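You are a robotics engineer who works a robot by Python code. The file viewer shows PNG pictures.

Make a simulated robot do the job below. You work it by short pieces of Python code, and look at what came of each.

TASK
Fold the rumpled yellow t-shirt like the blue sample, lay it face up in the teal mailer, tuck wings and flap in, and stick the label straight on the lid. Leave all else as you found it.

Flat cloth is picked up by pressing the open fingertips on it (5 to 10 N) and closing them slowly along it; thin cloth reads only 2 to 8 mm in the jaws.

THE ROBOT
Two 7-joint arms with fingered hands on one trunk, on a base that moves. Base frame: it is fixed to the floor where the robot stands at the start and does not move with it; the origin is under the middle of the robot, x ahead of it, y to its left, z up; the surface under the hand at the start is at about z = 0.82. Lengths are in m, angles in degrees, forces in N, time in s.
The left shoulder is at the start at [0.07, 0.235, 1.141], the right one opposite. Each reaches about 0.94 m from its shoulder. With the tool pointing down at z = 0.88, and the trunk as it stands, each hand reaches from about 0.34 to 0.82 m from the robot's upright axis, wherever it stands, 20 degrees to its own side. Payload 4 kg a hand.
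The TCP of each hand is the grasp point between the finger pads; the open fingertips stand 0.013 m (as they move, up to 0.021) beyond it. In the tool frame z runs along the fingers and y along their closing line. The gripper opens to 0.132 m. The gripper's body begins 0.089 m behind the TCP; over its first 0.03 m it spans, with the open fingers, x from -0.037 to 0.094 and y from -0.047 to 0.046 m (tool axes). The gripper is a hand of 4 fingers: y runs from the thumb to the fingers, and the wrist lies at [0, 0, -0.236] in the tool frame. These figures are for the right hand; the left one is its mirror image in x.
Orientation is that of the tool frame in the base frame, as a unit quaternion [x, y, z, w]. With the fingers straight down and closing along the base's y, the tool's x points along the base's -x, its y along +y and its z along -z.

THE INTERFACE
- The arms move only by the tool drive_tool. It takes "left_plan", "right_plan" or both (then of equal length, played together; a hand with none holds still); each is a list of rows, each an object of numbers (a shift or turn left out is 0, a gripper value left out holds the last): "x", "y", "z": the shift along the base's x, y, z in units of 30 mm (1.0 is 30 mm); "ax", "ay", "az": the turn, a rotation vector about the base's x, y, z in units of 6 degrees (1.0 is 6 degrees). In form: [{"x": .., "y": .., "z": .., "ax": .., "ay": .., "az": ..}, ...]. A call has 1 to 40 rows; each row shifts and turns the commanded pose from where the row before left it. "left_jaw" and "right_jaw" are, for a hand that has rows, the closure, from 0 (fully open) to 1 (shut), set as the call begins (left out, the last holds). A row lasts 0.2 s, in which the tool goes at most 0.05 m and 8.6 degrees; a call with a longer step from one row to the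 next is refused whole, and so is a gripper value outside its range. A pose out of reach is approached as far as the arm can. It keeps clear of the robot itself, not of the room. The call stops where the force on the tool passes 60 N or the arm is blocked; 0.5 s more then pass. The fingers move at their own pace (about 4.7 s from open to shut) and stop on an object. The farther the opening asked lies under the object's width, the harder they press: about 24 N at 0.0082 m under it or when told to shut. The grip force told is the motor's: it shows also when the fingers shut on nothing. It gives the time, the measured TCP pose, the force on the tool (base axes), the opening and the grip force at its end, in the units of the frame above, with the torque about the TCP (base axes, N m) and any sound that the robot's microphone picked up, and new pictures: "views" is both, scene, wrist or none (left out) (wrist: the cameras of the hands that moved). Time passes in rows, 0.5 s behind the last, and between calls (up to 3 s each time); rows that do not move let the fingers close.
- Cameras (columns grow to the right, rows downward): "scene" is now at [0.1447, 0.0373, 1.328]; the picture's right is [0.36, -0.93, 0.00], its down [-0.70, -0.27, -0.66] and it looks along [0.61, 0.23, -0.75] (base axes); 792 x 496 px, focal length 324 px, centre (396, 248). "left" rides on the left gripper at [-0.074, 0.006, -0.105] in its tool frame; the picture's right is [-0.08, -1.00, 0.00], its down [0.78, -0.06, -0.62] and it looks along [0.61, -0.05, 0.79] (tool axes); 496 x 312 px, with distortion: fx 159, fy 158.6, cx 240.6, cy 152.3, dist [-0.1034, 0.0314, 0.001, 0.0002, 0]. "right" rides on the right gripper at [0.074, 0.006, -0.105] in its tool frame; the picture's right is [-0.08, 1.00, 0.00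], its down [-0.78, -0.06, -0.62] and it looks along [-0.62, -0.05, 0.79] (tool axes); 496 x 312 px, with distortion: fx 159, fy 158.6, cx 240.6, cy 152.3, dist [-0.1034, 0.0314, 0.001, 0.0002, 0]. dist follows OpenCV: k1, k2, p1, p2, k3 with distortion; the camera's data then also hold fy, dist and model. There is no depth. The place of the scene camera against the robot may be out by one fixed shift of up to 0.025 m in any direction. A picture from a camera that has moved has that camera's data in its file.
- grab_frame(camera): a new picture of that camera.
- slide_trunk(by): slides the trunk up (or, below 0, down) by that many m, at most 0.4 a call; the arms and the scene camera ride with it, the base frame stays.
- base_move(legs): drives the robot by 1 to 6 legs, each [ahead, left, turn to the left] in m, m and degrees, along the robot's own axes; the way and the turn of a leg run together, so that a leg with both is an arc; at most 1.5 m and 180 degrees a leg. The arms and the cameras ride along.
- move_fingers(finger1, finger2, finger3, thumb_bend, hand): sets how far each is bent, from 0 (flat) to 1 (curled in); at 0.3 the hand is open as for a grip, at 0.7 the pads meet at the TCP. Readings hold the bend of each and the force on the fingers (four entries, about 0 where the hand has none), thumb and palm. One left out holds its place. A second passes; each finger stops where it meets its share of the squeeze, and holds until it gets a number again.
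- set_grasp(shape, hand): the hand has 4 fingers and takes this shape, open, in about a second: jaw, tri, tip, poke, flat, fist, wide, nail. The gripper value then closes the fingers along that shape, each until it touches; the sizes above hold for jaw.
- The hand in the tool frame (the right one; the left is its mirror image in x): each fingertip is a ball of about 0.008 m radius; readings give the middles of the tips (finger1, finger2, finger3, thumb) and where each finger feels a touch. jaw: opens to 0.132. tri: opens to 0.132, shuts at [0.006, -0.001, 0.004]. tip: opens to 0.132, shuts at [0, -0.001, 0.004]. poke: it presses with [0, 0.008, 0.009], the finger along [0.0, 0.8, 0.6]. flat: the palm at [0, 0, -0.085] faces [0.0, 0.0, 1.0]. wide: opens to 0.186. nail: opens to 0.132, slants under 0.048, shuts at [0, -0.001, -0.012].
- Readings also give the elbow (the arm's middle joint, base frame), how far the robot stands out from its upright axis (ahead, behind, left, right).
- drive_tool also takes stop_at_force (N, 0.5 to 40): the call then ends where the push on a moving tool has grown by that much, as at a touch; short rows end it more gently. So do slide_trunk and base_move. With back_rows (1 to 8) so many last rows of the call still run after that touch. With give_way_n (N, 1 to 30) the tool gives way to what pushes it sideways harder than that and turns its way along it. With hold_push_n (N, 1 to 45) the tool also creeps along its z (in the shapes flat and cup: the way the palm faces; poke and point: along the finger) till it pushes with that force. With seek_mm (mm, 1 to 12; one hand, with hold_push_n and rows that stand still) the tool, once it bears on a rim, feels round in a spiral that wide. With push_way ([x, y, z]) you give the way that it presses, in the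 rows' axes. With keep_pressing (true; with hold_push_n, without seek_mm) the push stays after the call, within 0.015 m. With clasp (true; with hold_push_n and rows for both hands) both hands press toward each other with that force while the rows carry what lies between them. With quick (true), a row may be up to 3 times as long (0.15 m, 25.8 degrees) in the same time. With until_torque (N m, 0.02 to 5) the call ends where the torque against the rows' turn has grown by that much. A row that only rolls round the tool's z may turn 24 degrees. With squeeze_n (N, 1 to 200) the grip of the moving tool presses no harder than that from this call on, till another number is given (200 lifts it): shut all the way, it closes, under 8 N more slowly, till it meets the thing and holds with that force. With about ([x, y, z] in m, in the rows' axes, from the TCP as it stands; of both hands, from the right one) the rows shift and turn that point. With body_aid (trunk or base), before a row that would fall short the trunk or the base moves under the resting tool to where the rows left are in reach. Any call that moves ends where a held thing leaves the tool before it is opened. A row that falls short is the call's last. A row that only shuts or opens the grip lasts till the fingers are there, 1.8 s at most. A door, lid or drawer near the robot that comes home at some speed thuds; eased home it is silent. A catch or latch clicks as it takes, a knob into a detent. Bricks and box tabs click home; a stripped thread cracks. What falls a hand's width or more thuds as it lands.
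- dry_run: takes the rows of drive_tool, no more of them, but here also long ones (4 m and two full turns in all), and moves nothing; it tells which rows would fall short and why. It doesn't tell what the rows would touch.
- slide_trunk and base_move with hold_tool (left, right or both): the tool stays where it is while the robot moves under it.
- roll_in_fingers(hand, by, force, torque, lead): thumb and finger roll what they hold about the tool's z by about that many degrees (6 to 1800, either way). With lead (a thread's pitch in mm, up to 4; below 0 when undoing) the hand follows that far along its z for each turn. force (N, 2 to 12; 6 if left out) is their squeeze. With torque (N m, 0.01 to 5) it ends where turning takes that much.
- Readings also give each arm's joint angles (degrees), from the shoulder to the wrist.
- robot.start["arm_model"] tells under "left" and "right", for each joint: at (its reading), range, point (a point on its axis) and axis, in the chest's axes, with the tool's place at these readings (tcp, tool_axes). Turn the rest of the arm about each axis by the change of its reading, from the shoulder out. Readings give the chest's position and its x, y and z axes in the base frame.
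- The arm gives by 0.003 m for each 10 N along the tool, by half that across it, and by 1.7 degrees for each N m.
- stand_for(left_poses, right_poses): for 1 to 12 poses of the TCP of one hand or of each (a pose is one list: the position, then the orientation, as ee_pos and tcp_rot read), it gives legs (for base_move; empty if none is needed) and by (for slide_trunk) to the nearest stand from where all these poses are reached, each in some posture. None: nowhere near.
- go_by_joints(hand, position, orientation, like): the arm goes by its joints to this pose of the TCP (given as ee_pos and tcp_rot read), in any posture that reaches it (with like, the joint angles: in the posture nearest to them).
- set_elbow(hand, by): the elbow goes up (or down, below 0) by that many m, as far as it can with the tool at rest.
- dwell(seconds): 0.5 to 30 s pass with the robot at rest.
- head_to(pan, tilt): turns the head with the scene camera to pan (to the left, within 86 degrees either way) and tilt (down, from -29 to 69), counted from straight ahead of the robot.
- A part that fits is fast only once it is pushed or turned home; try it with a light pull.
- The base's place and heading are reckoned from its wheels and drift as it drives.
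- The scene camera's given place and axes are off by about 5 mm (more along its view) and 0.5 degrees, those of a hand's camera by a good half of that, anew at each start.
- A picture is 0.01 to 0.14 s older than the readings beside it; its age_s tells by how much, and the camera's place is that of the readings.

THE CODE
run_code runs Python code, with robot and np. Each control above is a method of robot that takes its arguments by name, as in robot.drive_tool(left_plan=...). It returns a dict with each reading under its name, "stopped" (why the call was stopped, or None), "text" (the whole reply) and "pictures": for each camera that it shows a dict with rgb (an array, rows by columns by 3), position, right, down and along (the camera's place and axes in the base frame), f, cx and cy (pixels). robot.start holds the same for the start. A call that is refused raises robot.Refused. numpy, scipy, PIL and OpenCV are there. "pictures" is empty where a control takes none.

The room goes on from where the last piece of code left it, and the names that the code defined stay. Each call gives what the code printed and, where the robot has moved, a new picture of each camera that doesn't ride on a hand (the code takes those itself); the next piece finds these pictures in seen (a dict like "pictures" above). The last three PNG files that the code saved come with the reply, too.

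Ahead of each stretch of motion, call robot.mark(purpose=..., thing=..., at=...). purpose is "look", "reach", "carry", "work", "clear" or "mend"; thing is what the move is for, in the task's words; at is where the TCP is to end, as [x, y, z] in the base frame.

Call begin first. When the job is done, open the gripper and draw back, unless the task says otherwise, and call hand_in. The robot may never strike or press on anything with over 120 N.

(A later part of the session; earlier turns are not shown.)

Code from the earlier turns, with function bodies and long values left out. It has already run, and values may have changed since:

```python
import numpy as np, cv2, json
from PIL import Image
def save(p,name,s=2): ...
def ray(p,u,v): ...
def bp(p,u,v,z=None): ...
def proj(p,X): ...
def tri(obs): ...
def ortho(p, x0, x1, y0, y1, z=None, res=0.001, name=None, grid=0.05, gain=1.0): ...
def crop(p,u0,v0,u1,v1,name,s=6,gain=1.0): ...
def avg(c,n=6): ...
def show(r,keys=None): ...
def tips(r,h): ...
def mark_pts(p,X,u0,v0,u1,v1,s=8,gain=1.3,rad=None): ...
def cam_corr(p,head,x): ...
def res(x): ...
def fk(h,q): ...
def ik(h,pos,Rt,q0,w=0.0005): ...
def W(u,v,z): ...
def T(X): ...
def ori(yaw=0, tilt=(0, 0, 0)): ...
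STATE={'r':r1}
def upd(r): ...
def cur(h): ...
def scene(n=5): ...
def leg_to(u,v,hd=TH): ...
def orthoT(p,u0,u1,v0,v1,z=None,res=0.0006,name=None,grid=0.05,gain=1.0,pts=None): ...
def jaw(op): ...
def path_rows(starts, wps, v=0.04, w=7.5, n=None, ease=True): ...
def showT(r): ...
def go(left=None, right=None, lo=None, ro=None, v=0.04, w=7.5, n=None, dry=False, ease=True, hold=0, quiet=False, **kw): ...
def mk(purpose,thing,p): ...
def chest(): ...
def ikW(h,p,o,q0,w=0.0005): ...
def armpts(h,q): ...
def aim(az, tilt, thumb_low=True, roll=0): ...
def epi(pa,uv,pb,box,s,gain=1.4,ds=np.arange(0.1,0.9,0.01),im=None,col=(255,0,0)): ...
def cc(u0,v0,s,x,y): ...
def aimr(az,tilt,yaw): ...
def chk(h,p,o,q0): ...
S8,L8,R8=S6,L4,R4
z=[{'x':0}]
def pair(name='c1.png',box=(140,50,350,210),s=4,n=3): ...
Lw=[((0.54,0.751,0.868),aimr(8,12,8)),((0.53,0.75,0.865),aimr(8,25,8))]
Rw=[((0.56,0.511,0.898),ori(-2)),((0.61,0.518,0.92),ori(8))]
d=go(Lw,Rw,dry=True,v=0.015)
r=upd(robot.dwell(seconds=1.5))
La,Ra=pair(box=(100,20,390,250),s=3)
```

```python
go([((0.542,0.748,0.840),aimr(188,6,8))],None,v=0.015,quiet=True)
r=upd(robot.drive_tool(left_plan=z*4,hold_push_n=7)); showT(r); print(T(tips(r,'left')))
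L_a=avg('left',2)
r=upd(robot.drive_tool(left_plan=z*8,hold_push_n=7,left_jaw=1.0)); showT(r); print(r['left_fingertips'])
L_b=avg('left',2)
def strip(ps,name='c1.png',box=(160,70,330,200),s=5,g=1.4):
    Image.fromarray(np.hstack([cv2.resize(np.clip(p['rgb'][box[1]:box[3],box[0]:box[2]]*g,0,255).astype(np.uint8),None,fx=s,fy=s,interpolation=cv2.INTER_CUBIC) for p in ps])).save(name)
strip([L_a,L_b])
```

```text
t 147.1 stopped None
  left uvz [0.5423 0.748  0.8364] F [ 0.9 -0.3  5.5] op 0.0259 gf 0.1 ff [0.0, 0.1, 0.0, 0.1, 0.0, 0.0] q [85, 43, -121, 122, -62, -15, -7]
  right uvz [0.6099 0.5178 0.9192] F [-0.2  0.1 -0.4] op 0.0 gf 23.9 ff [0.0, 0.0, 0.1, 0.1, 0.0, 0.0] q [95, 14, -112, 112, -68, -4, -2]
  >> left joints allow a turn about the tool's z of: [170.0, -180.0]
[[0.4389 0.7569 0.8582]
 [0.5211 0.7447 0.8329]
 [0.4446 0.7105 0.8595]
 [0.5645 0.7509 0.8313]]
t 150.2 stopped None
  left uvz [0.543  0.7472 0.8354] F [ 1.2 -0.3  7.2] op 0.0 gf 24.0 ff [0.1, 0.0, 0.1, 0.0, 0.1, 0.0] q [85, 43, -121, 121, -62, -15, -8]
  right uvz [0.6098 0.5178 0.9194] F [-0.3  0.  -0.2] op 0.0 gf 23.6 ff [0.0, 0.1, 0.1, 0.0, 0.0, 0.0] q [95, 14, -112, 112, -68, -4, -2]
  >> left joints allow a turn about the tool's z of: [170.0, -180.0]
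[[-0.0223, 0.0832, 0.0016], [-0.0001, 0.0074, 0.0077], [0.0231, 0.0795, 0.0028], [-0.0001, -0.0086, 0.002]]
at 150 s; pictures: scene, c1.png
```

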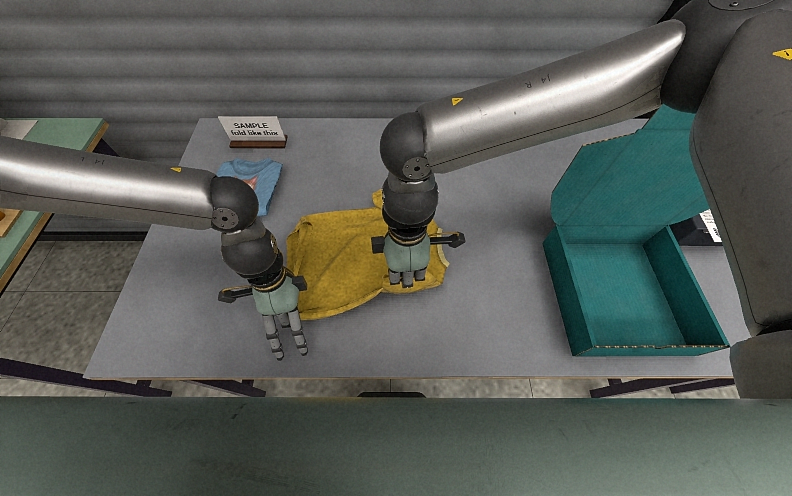

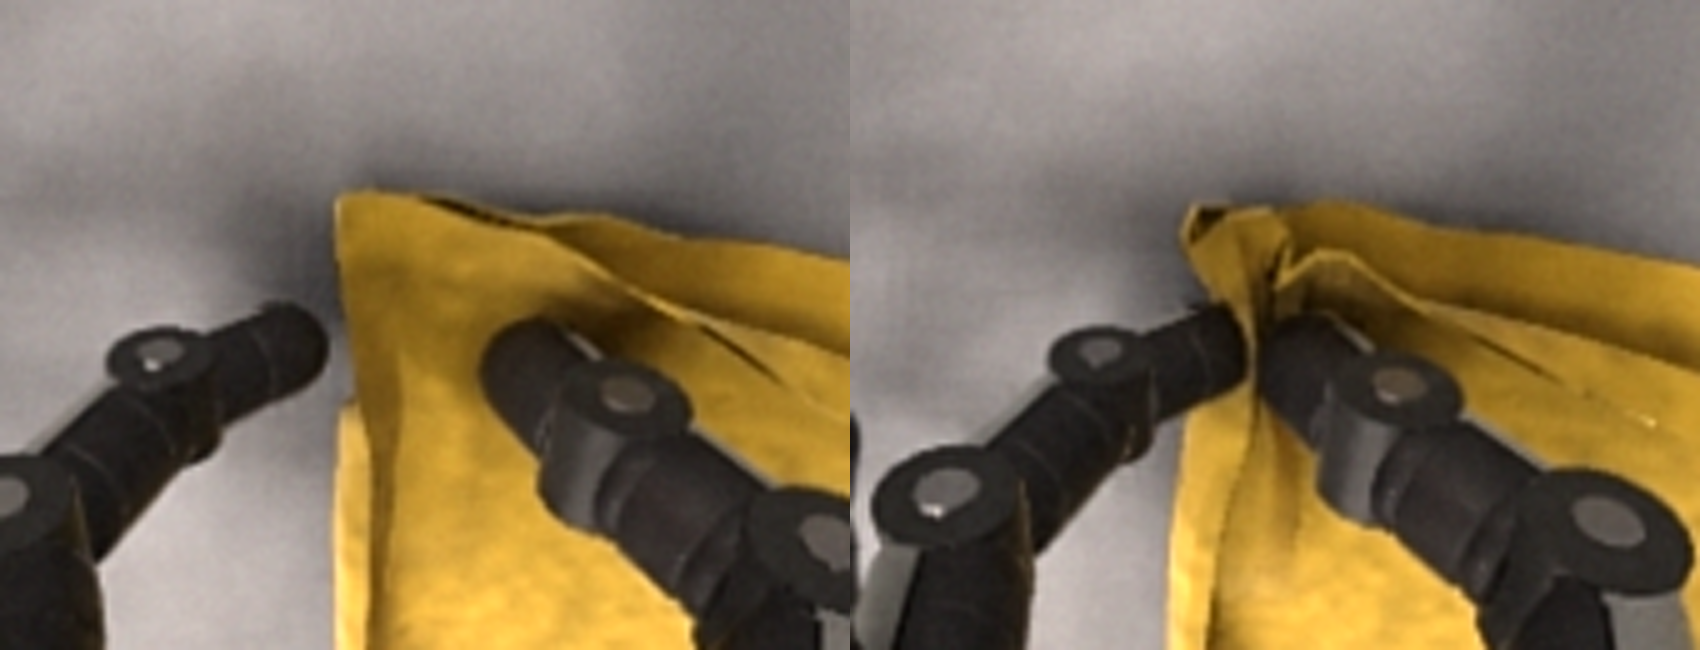

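```python
Lw=[((0.555,0.749,0.862),aimr(188,14,8)),((0.585,0.753,0.872),aimr(188,28,8)),((0.615,0.757,0.854),aimr(188,42,8))]
Rw=[((0.635,0.522,0.917),aimr(188,8,8)),((0.68,0.529,0.895),aimr(188,20,10)),((0.708,0.533,0.856),aimr(188,32,12))]
d=go(Lw,Rw,dry=True,v=0.016,w=5)
if 'short' not in d['text']:
    mk('work','near side of the yellow t-shirt',Rw[-1][0])
    go(Lw,Rw,v=0.016,w=5)
    La,Ra=pair(box=(100,20,390,250),s=3); Sa=scene(4); orthoT(Sa,0.45,0.95,0.35,0.85,z=0.828,name='o.png',gain=1.2,res=0.0005)
```

```text
11 rows: right hand would fall short: row 10, 11 (row 10: joint 3 at its end (1 is at the shoulder); short by 0.007 m and 2.0 degrees; another posture of the arm reaches the last pose; with body_aid the robot looks for a place from which the rows are in reach)
left fingertips at the last pose, as now bent (base frame): [[0.459, 0.829, 0.906], [0.515, 0.82, 0.851], [0.472, 0.785, 0.902], [0.53, 0.823, 0.843]]
right fingertips at the last pose, as now bent (base frame): [[0.661, 0.59, 0.85], [0.632, 0.605, 0.855], [0.646, 0.633, 0.853], [0.646, 0.609, 0.852]]
at 150 s; pictures: scene
```

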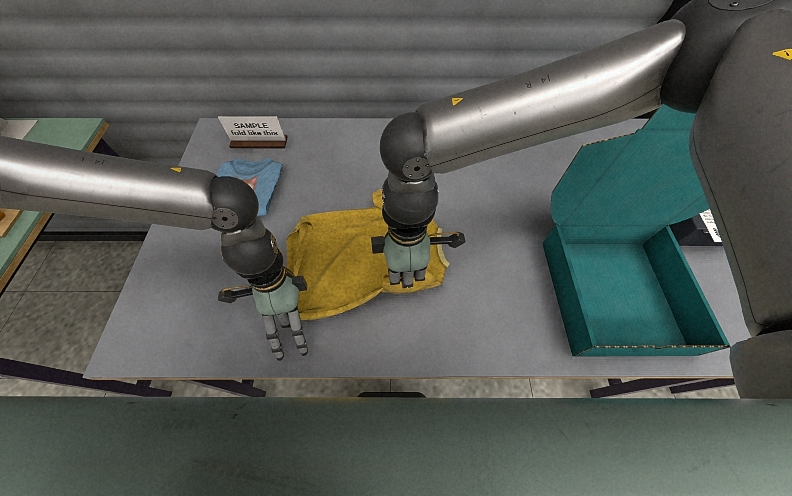

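```python
Rw=[((0.635,0.522,0.917),aimr(188,5,8)),((0.68,0.529,0.895),aimr(180,12,10)),((0.708,0.533,0.856),aimr(170,20,12))]
d=go(Lw,Rw,dry=True,v=0.016,w=5)
if 'short' not in d['text']:
    mk('work','near side of the yellow t-shirt',Rw[-1][0])
    go(Lw,Rw,v=0.016,w=5)
    La,Ra=pair(box=(100,20,390,250),s=3); Sa=scene(4); orthoT(Sa,0.45,0.95,0.35,0.85,z=0.828,name='o.png',gain=1.2,res=0.0005)
```

```text
11 rows: every row is in reach
left fingertips at the last pose, as now bent (base frame): [[0.459, 0.829, 0.906], [0.515, 0.82, 0.851], [0.472, 0.785, 0.902], [0.53, 0.823, 0.843]]
right fingertips at the last pose, as now bent (base frame): [[0.661, 0.59, 0.851], [0.633, 0.605, 0.852], [0.647, 0.633, 0.857], [0.647, 0.61, 0.853]]
t 152.9 stopped None
  left uvz [0.614  0.7578 0.8517] F [-0.1 -0.9  0.2] op 0.0 gf 24.2 ff [0.1, 0.0, 0.0, 0.1, 0.0, 0.0] q [85, 19, -131, 68, -75, 45, -41]
  right uvz [0.7087 0.5328 0.856 ] F [-0.4  0.  -0.2] op 0.0 gf 24.4 ff [0.0, 0.0, 0.0, 0.0, 0.0, 0.1] q [87, 1, -121, 62, -66, 30, -39]
  >> left joints allow a turn about the tool's z of: [140.0, -220.0]
  >> right joints allow a turn about the tool's z of: [220.0, -150.0]
at 153 s; pictures: scene, c1.png, o.png
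```

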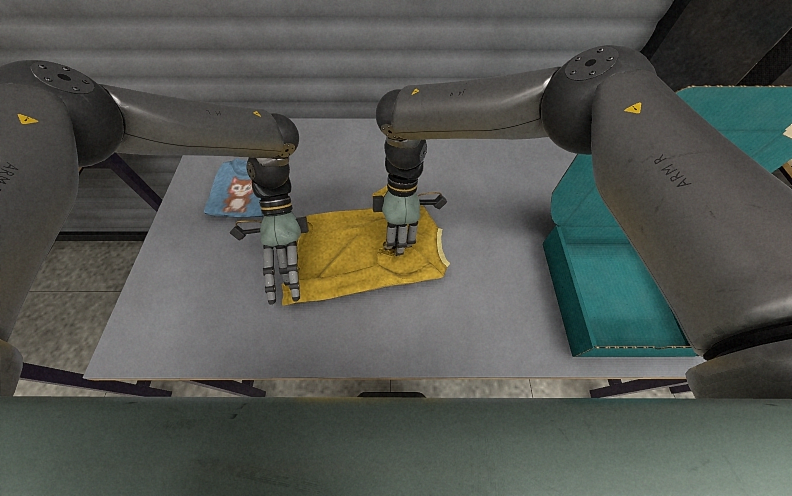

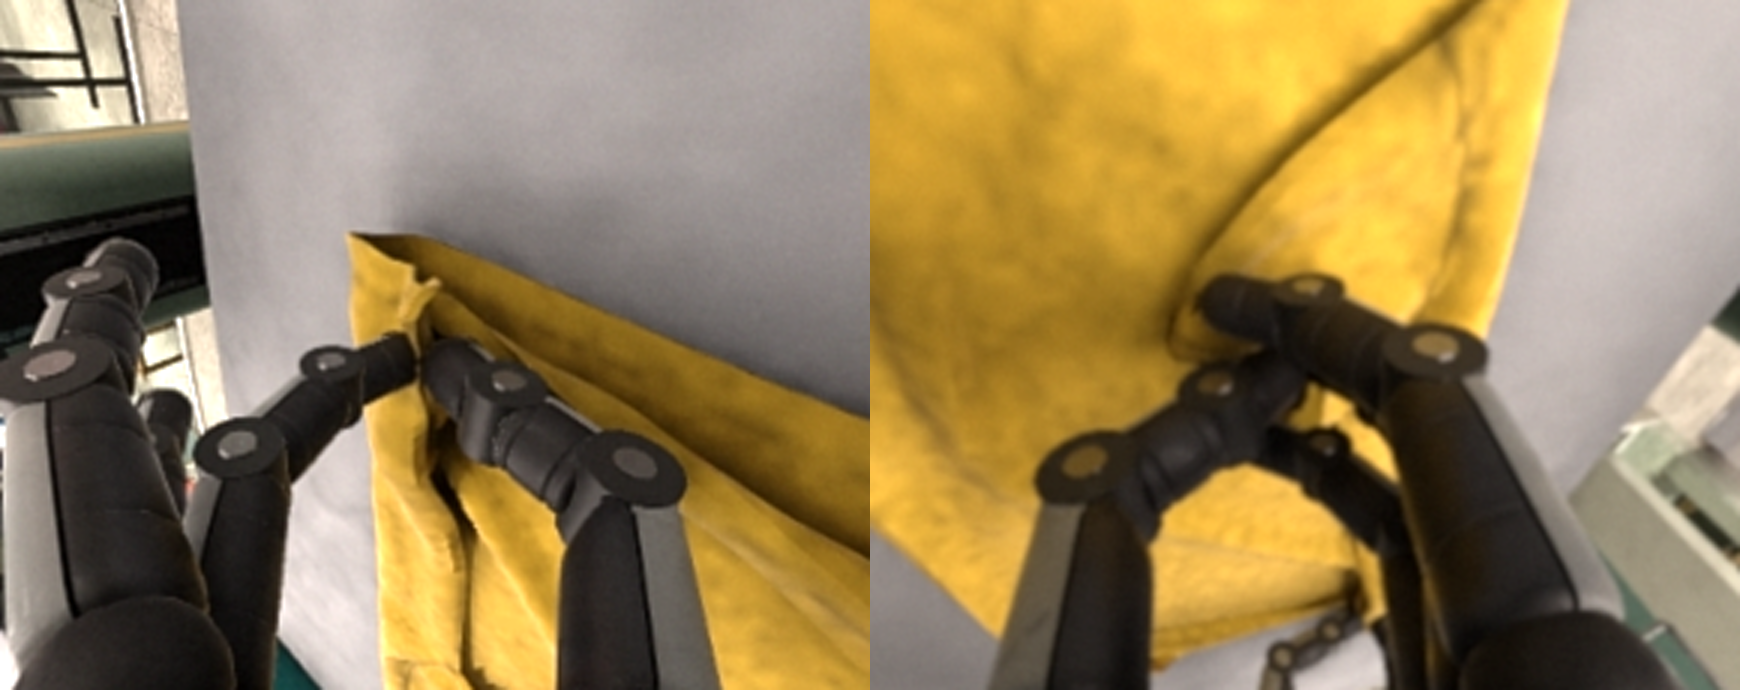

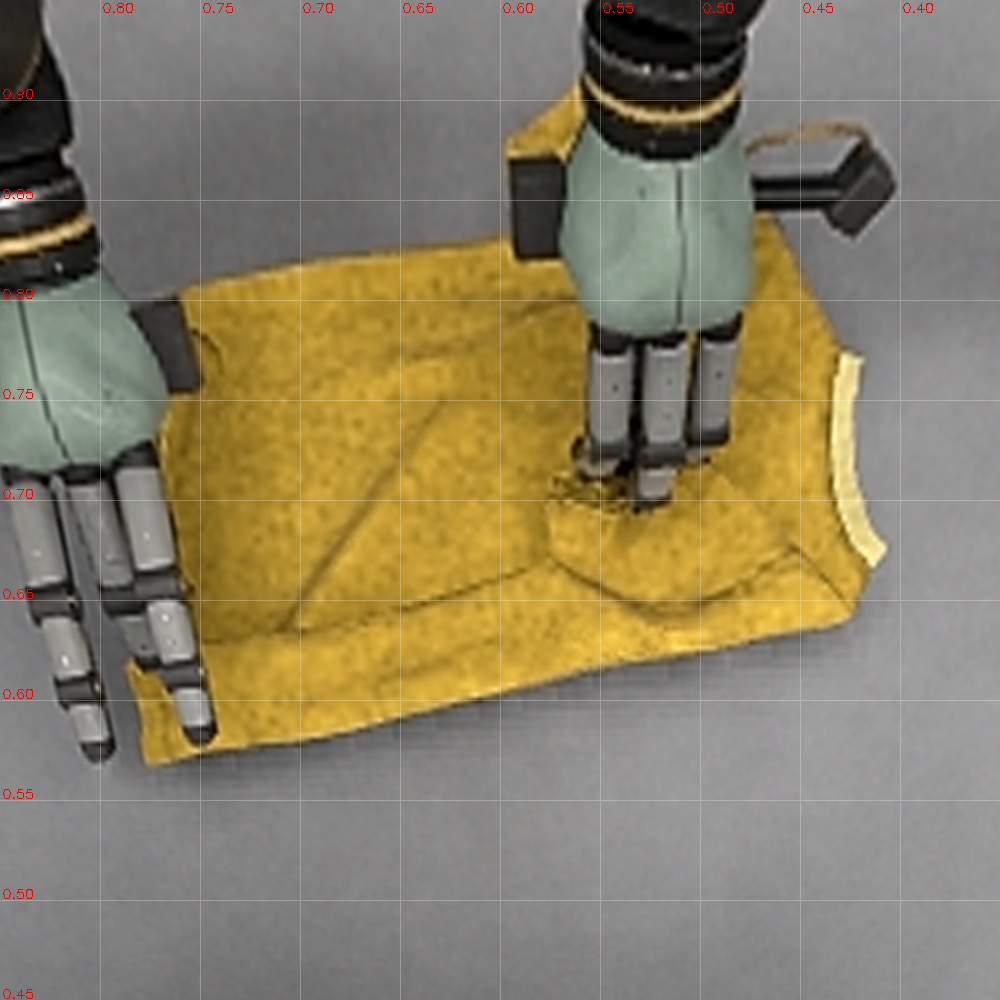

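```python
mk('work','near side of the yellow t-shirt',(0.711,0.533,0.846))
go([((0.638,0.760,0.850),aimr(188,42,8))],[((0.711,0.533,0.846),aimr(170,20,12))],v=0.008)
mk('clear','yellow t-shirt',(0.73,0.535,0.90))
go([((0.644,0.761,0.855),None)],[((0.715,0.534,0.850),None)],n=3,hold=2,lo=0.024,ro=0.03)
go([((0.665,0.764,0.872),aimr(188,38,8)),((0.69,0.775,0.915),aimr(188,22,8))],[((0.728,0.535,0.868),aimr(170,14,12)),((0.75,0.52,0.92),aimr(170,3,8))],v=0.025)
La,Ra=pair(box=(100,20,390,250),s=3); Sa=scene(4); orthoT(Sa,0.45,0.95,0.35,0.85,z=0.828,name='o.png',gain=1.2,res=0.0005);
```

```text
t 155.3 stopped None
  left uvz [0.6374 0.7608 0.8492] F [-0.1 -0.5  0.1] op 0.0 gf 24.3 ff [0.0, 0.0, 0.0, 0.1, 0.1, 0.1] q [85, 14, -136, 59, -76, 52, -47]
  right uvz [0.711  0.5329 0.8456] F [-0.4  0.2  0.7] op 0.0 gf 24.1 ff [0.0, 0.1, 0.0, 0.0, 0.0, 0.0] q [86, -1, -123, 58, -66, 32, -40]
  >> left joints allow a turn about the tool's z of: [130.0, -220.0]
  >> right joints allow a turn about the tool's z of: [220.0, -150.0]
t 157.4 stopped None
  left uvz [0.6441 0.7613 0.8557] F [ 0.8 -0.7  0.4] op 0.0251 gf 0.1 ff [0.1, 0.0, 0.0, 0.0, 0.0, 0.1] q [87, 13, -140, 59, -74, 55, -46]
  right uvz [0.7145 0.5338 0.8506] F [-0.2  0.  -0.2] op 0.0302 gf 0.0 ff [0.0, 0.0, 0.0, 0.0, 0.0, 0.0] q [86, -1, -123, 58, -66, 32, -40]
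  >> left joints allow a turn about the tool's z of: [130.0, -220.0]
  >> right joints allow a turn about the tool's z of: [220.0, -150.0]
t 159.1 stopped None
  left uvz [0.6891 0.7745 0.9151] F [ 0.5 -0.5  0.3] op 0.0251 gf 0.0 ff [0.0, 0.1, 0.0, 0.0, 0.1, 0.0] q [98, 29, -127, 83, -69, 30, -31]
  right uvz [0.75   0.5199 0.9205] F [-0.3  0.  -0.2] op 0.0305 gf 0.1 ff [0.0, 0.0, 0.0, 0.0, 0.0, 0.0] q [96, 8, -116, 79, -66, 12, -26]
  >> left joints allow a turn about the tool's z of: [150.0, -210.0]
  >> right joints allow a turn about the tool's z of: [200.0, -160.0]
at 159 s; pictures: scene, c1.png, o.png
```

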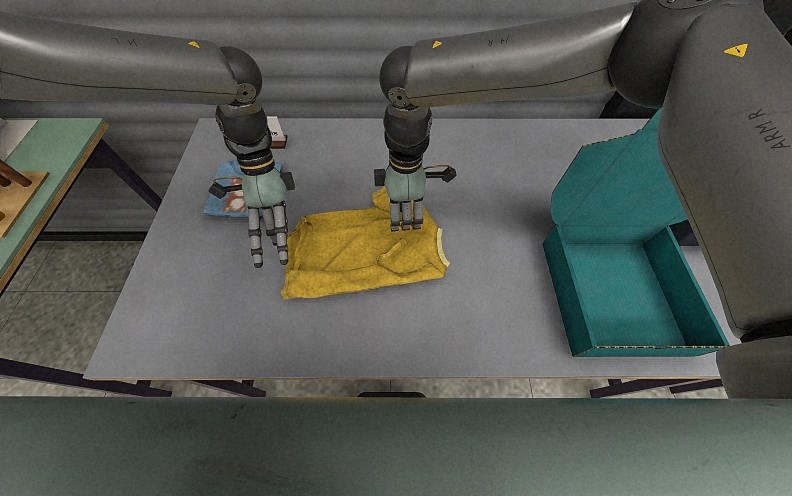

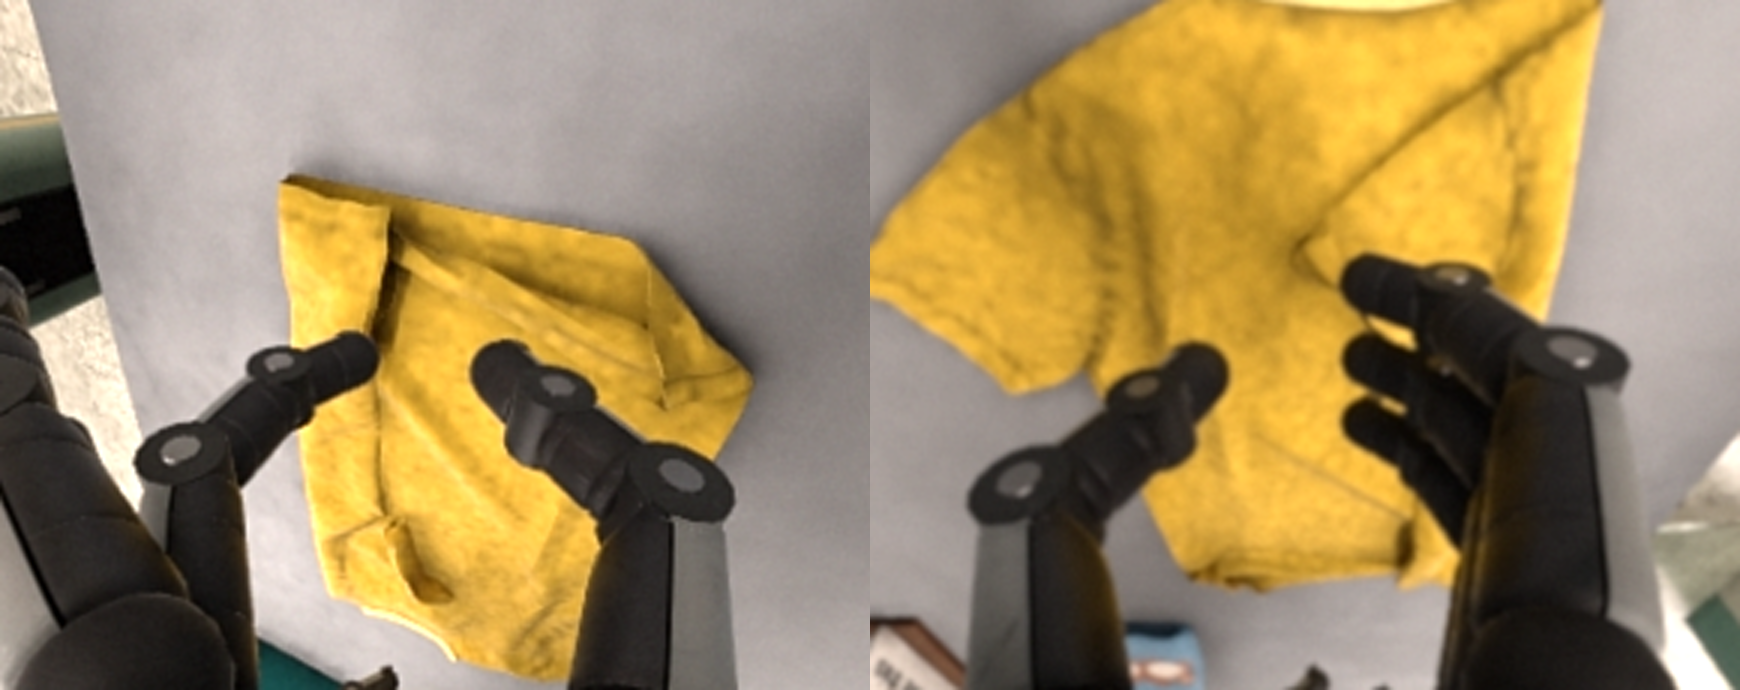

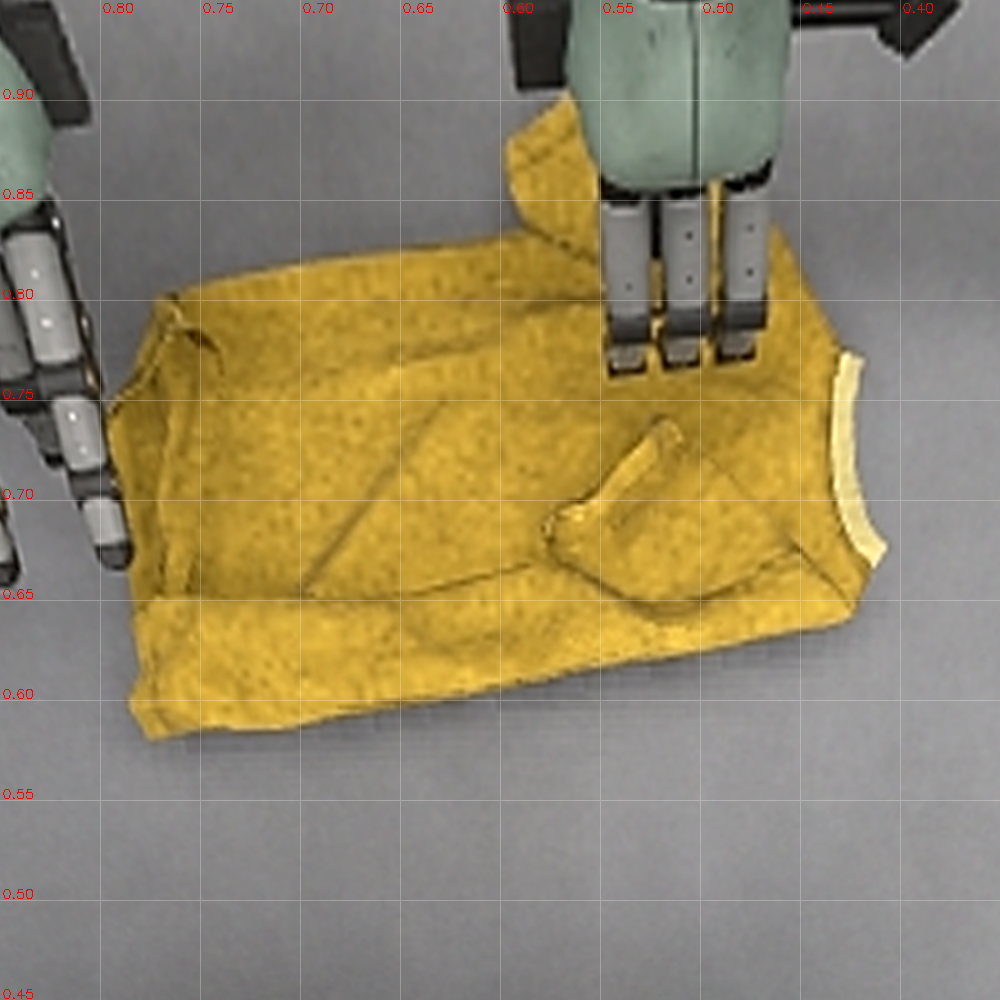

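```python
im=mark_pts(R8,[W(u,v,z_) for u in (0.25,0.30,0.35) for v in (0.54,) for z_ in (0.3,0.5,0.7,0.82,0.95)],250,0,496,312,s=4,gain=2.0); 
im2=mark_pts(L8,[W(u,v,z_) for u in (0.25,0.30,0.35) for v in (0.54,) for z_ in (0.3,0.5,0.7,0.82,0.95)],0,0,246,312,s=4,gain=2.0)
Image.fromarray(np.hstack([im2,im])).save('c1.png')
orthoT(Ra,0.7,1.0,0.4,0.7,z=0.828,name='o.png',gain=1.3,res=0.0005)
qR=STATE['r']['right_joint angles']
for du in (0.05,0.07,0.09):
    chk('right',(0.893-du,0.54,0.836),aimr(200,4,25),qR)
    chk('right',(0.893-du,0.54,0.836),aimr(110,15,25),qR)
print(T(STATE['r']['chest position']))
```

```text
right (0.843, 0.54, 0.836) [  79.  -19. -144.   21.  -58.   42.  -58.] 0.002 1.0 elbow [0.58 0.44 1.24] wrist [0.85 0.54 1.07]
right (0.843, 0.54, 0.836) [  84.   -4. -135.   41.  -42.   39.  -52.] 0.0 0.0 elbow [0.61 0.36 1.27] wrist [0.86 0.48 1.06]
right (0.823, 0.54, 0.836) [  86.  -15. -144.   39.  -50.   38.  -47.] 0.0 0.0 elbow [0.6  0.42 1.27] wrist [0.84 0.55 1.07]
right (0.823, 0.54, 0.836) [  85.    0. -129.   49.  -45.   32.  -53.] 0.0 0.0 elbow [0.62 0.34 1.27] wrist [0.84 0.48 1.06]
right (0.803, 0.54, 0.836) [  87.  -10. -135.   47.  -56.   29.  -49.] 0.0 0.0 elbow [0.61 0.4  1.28] wrist [0.82 0.55 1.07]
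right (0.803, 0.54, 0.836) [  85.    4. -125.   56.  -47.   26.  -53.] 0.0 0.0 elbow [0.62 0.31 1.28] wrist [0.82 0.48 1.06]
[0.2059 0.5464 1.3231]
at 159 s; pictures: c1.png, o.png
```

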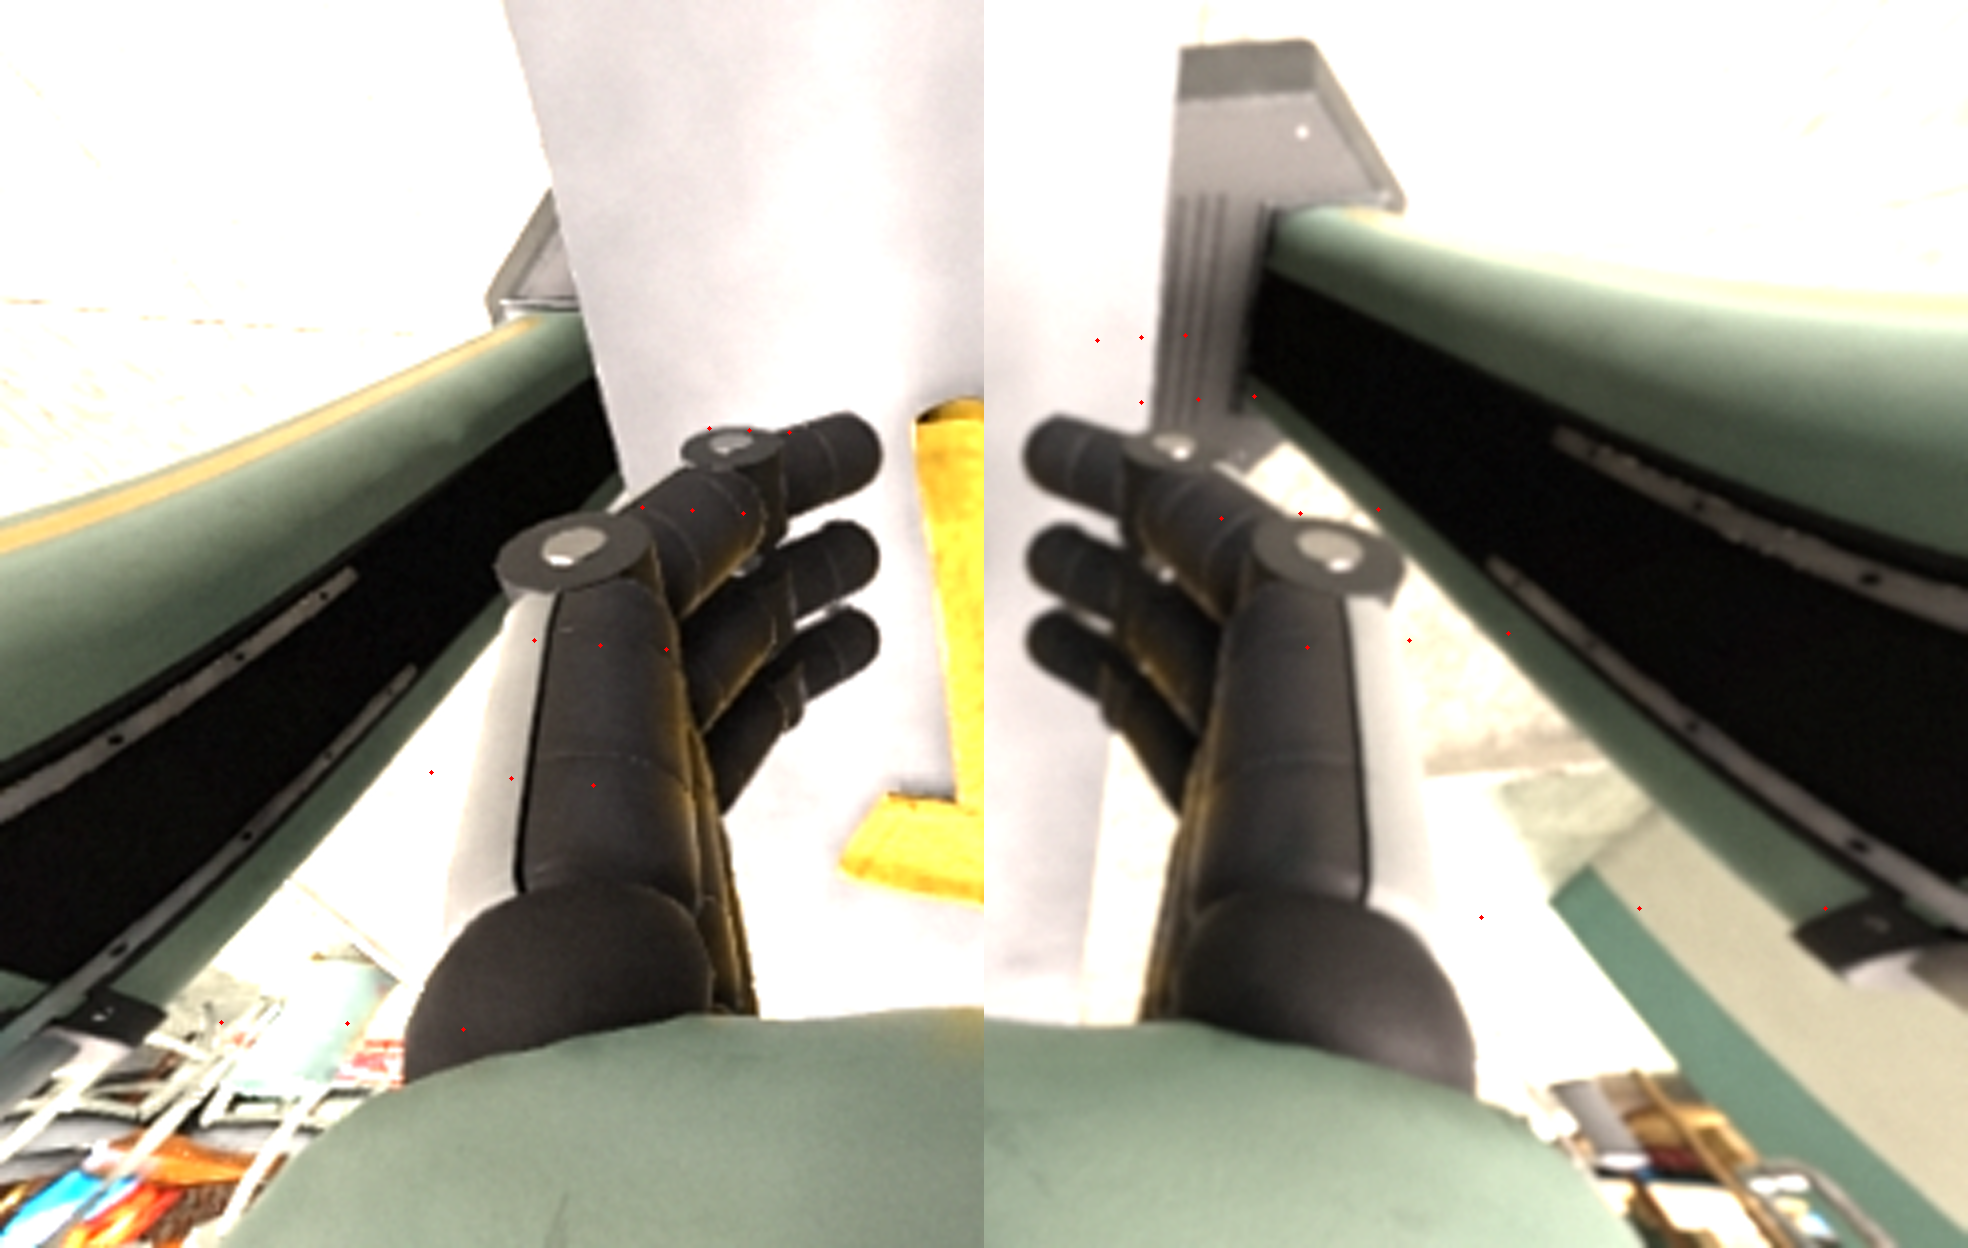

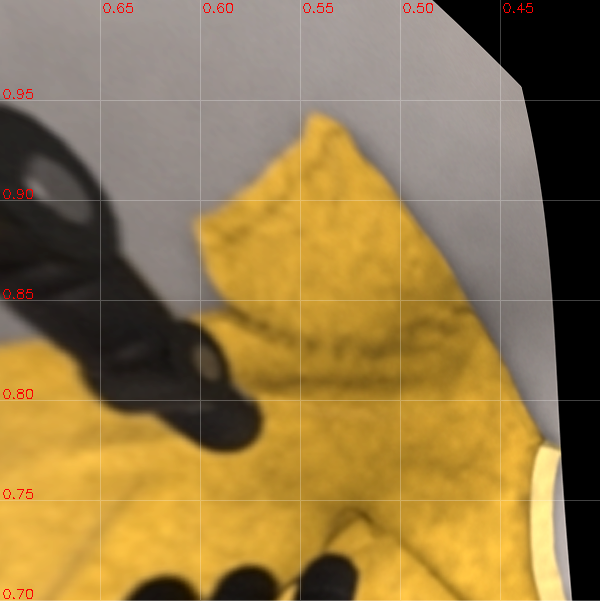

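```python
mk('reach','far sleeve and hem corner of the yellow t-shirt',(0.86,0.55,0.92))
r=upd(robot.base_move(legs=[leg_to(0.31,0.58,6.5)])); showT(r); print(T(r['chest position']),r['robot x, y, heading'])
La,Ra=avg('left',6),avg('right',6); Sa=scene(4)
im1=orthoT(La,0.6,0.98,0.6,0.88,z=0.828,res=0.0005,gain=1.3)
im2=orthoT(Ra,0.6,0.98,0.38,0.66,z=0.828,res=0.0005,gain=1.5)
Image.fromarray(np.hstack([im1,im2])).save('c1.png')
orthoT(Sa,0.53,0.98,0.35,0.85,z=0.828,name='o.png',gain=1.2,res=0.0005);
```

```text
t 160.9 stopped None
  left uvz [0.8038 0.8064 0.914 ] F [ 0.4 -0.2  0.4] op 0.0251 gf 0.1 ff [0.0, 0.1, 0.1, 0.0, 0.0, 0.0] q [98, 29, -127, 83, -69, 30, -31]
  right uvz [0.8649 0.5519 0.9191] F [-0.3  0.2 -0.3] op 0.0305 gf 0.1 ff [0.1, 0.0, 0.0, 0.0, 0.0, 0.1] q [95, 8, -116, 79, -66, 13, -26]
[0.3215 0.5769 1.3232] [0.2461, 0.6047, 6.7]
at 161 s; pictures: scene, c1.png, o.png
```

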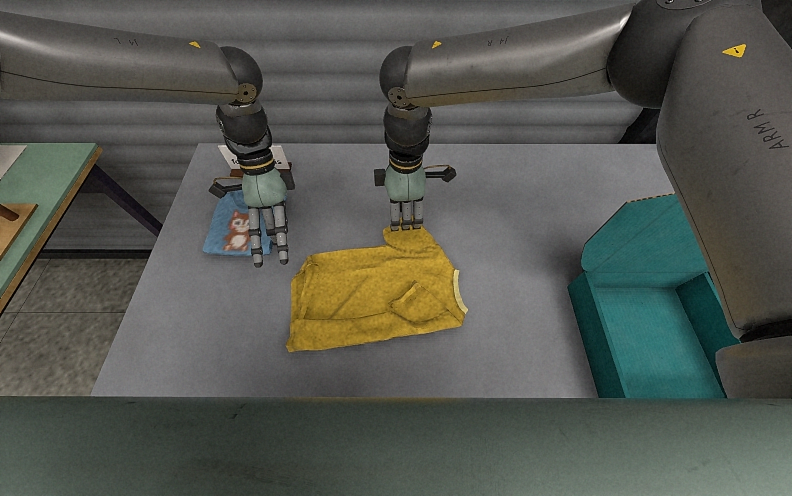

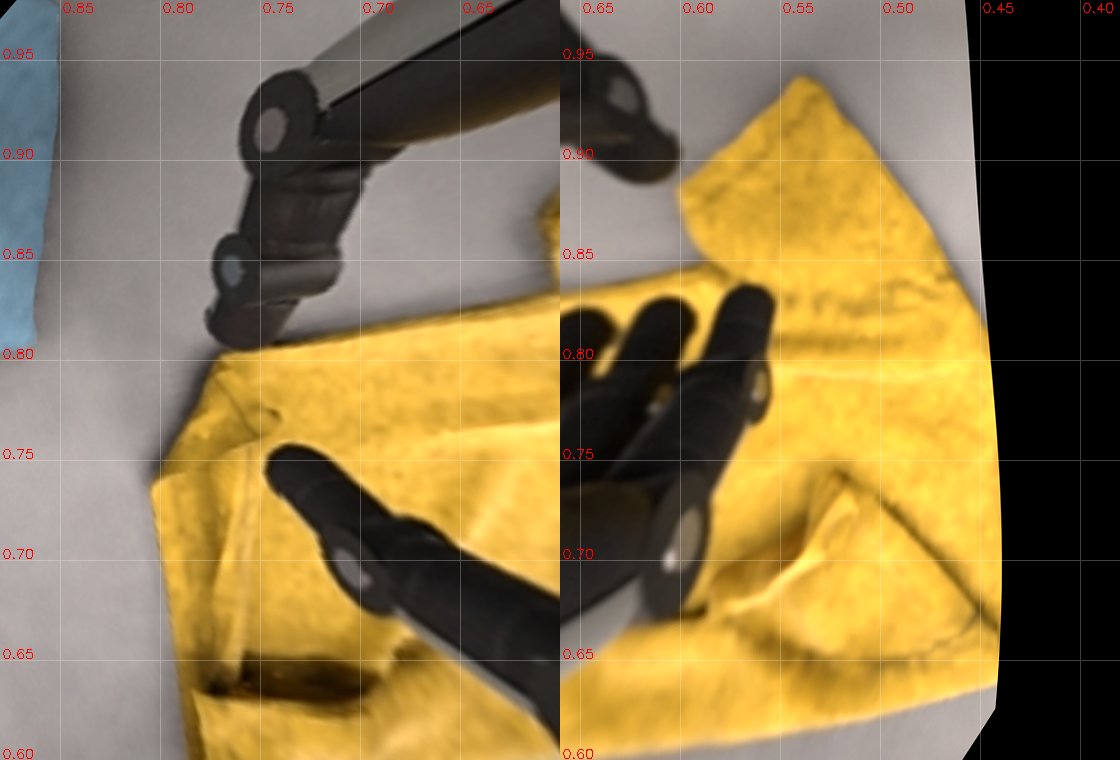

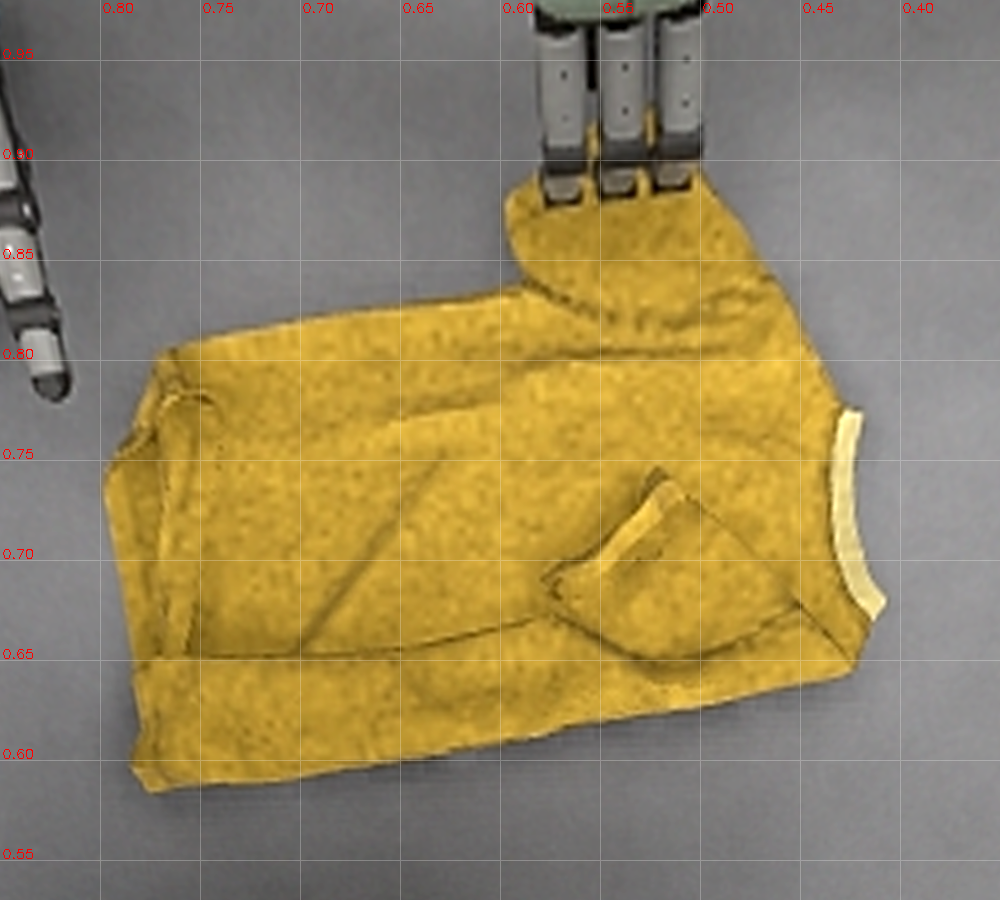

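```python
GL=np.array([0.798,0.727,0.841]); GR=np.array([0.910,0.554,0.841])
Lw=[(GL+[0,0.015,0.035],aimr(188,8,8)),(GL,aimr(188,5,8))]; Rw=[(GR+[-0.008,0,0.035],aimr(208,3,22)),(GR,aimr(208,4,28))]
d=go(Lw,Rw,dry=True,v=0.03)
if 'short' not in d['text']:
    mk('reach','far sleeve and hem corner of the yellow t-shirt',GR)
    go(Lw,Rw,v=0.03,quiet=True)
    r=upd(robot.drive_tool(left_plan=z*4,right_plan=z*4,hold_push_n=7)); showT(r)
    print(T(tips(r,'left')),T(tips(r,'right')))
    pair();
```

```text
6 rows: every row is in reach
left fingertips at the last pose, as now bent (base frame): [[0.608, 0.807, 0.864], [0.692, 0.805, 0.838], [0.619, 0.763, 0.862], [0.733, 0.816, 0.837]]
right fingertips at the last pose, as now bent (base frame): [[0.835, 0.619, 0.838], [0.822, 0.638, 0.838], [0.809, 0.657, 0.838], [0.862, 0.666, 0.836]]
t 164.3 stopped None
  left uvz [0.7974 0.7263 0.834 ] F [1.2 1.  5.7] op 0.0251 gf 0.1 ff [0.1, 0.0, 0.0, 0.0, 5.0, 0.1] q [90, 25, -123, 94, -58, 2, -14]
  right uvz [0.9096 0.5547 0.8406] F [0.1 0.3 6.6] op 0.0302 gf 0.1 ff [0.0, 0.0, 0.0, 0.1, 6.6, 0.1] q [88, -4, -128, 55, -59, 21, -53]
  >> left joints allow a turn about the tool's z of: [170.0, -190.0]
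  >> right joints allow a turn about the tool's z of: [250.0, -130.0]
[[0.6939 0.7351 0.8555]
 [0.7776 0.7233 0.8304]
 [0.7007 0.6895 0.8545]
 [0.8178 0.7291 0.8293]] [[0.9011 0.5238 0.8373]
 [0.8891 0.5439 0.8366]
 [0.8778 0.5645 0.8361]
 [0.9312 0.5667 0.8361]]
at 164 s; pictures: scene, c1.png
```

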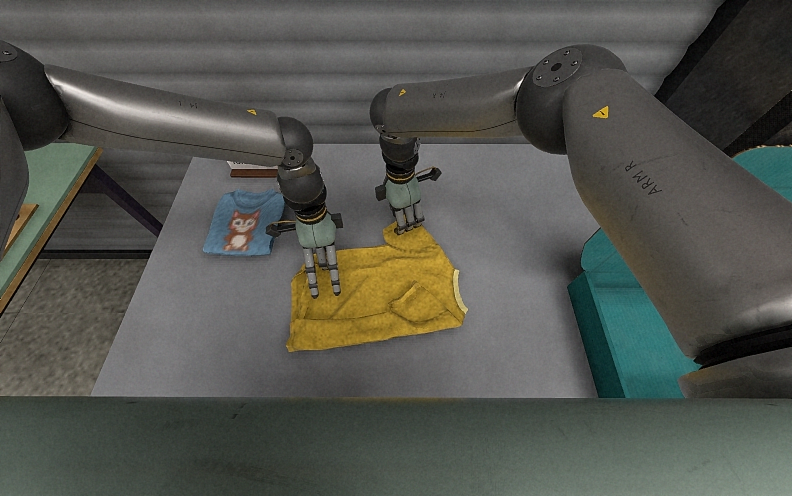

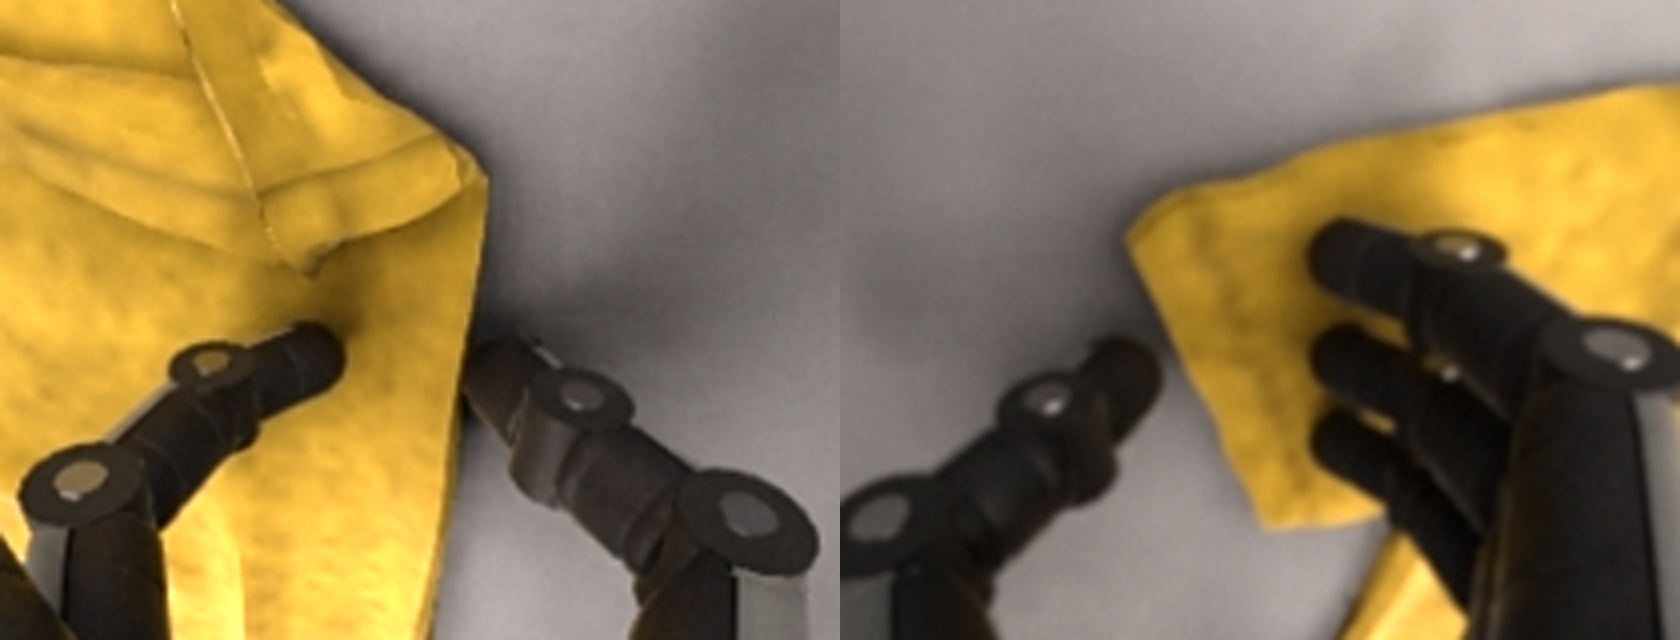

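```python
mk('work','far side of the yellow t-shirt',GR)
r=go([(None,aimr(188,2,8))],[(None,aimr(208,1,28))],n=2,hold=7,lo=0.0,ro=0.0,hold_push_n=7)
print(r['left_fingertips'],r['right_fingertips'])
pair();
```

```text
t 166.6 stopped None
  left uvz [0.7971 0.7261 0.8337] F [0.8 1.2 6.4] op 0.0 gf 24.1 ff [0.0, 0.1, 0.0, 0.1, 5.1, 0.0] q [90, 25, -123, 97, -58, -2, -12]
  right uvz [0.9095 0.5538 0.8403] F [0.4 0.9 6.3] op 0.0 gf 24.4 ff [0.1, 0.0, 0.0, 0.0, 0.8, 0.1] q [88, -2, -127, 58, -58, 18, -52]
  >> left joints allow a turn about the tool's z of: [170.0, -190.0]
  >> right joints allow a turn about the tool's z of: [250.0, -130.0]
[[-0.0228, 0.0939, -0.0063], [-0.0008, 0.0072, 0.0042], [0.0229, 0.0949, -0.0062], [-0.0002, -0.009, 0.0041]] [[0.0232, 0.0015, 0.004], [0.0001, 0.0078, 0.0061], [-0.0226, -0.0004, 0.0045], [-0.0005, -0.0104, 0.0031]]
at 167 s; pictures: scene, c1.png
```

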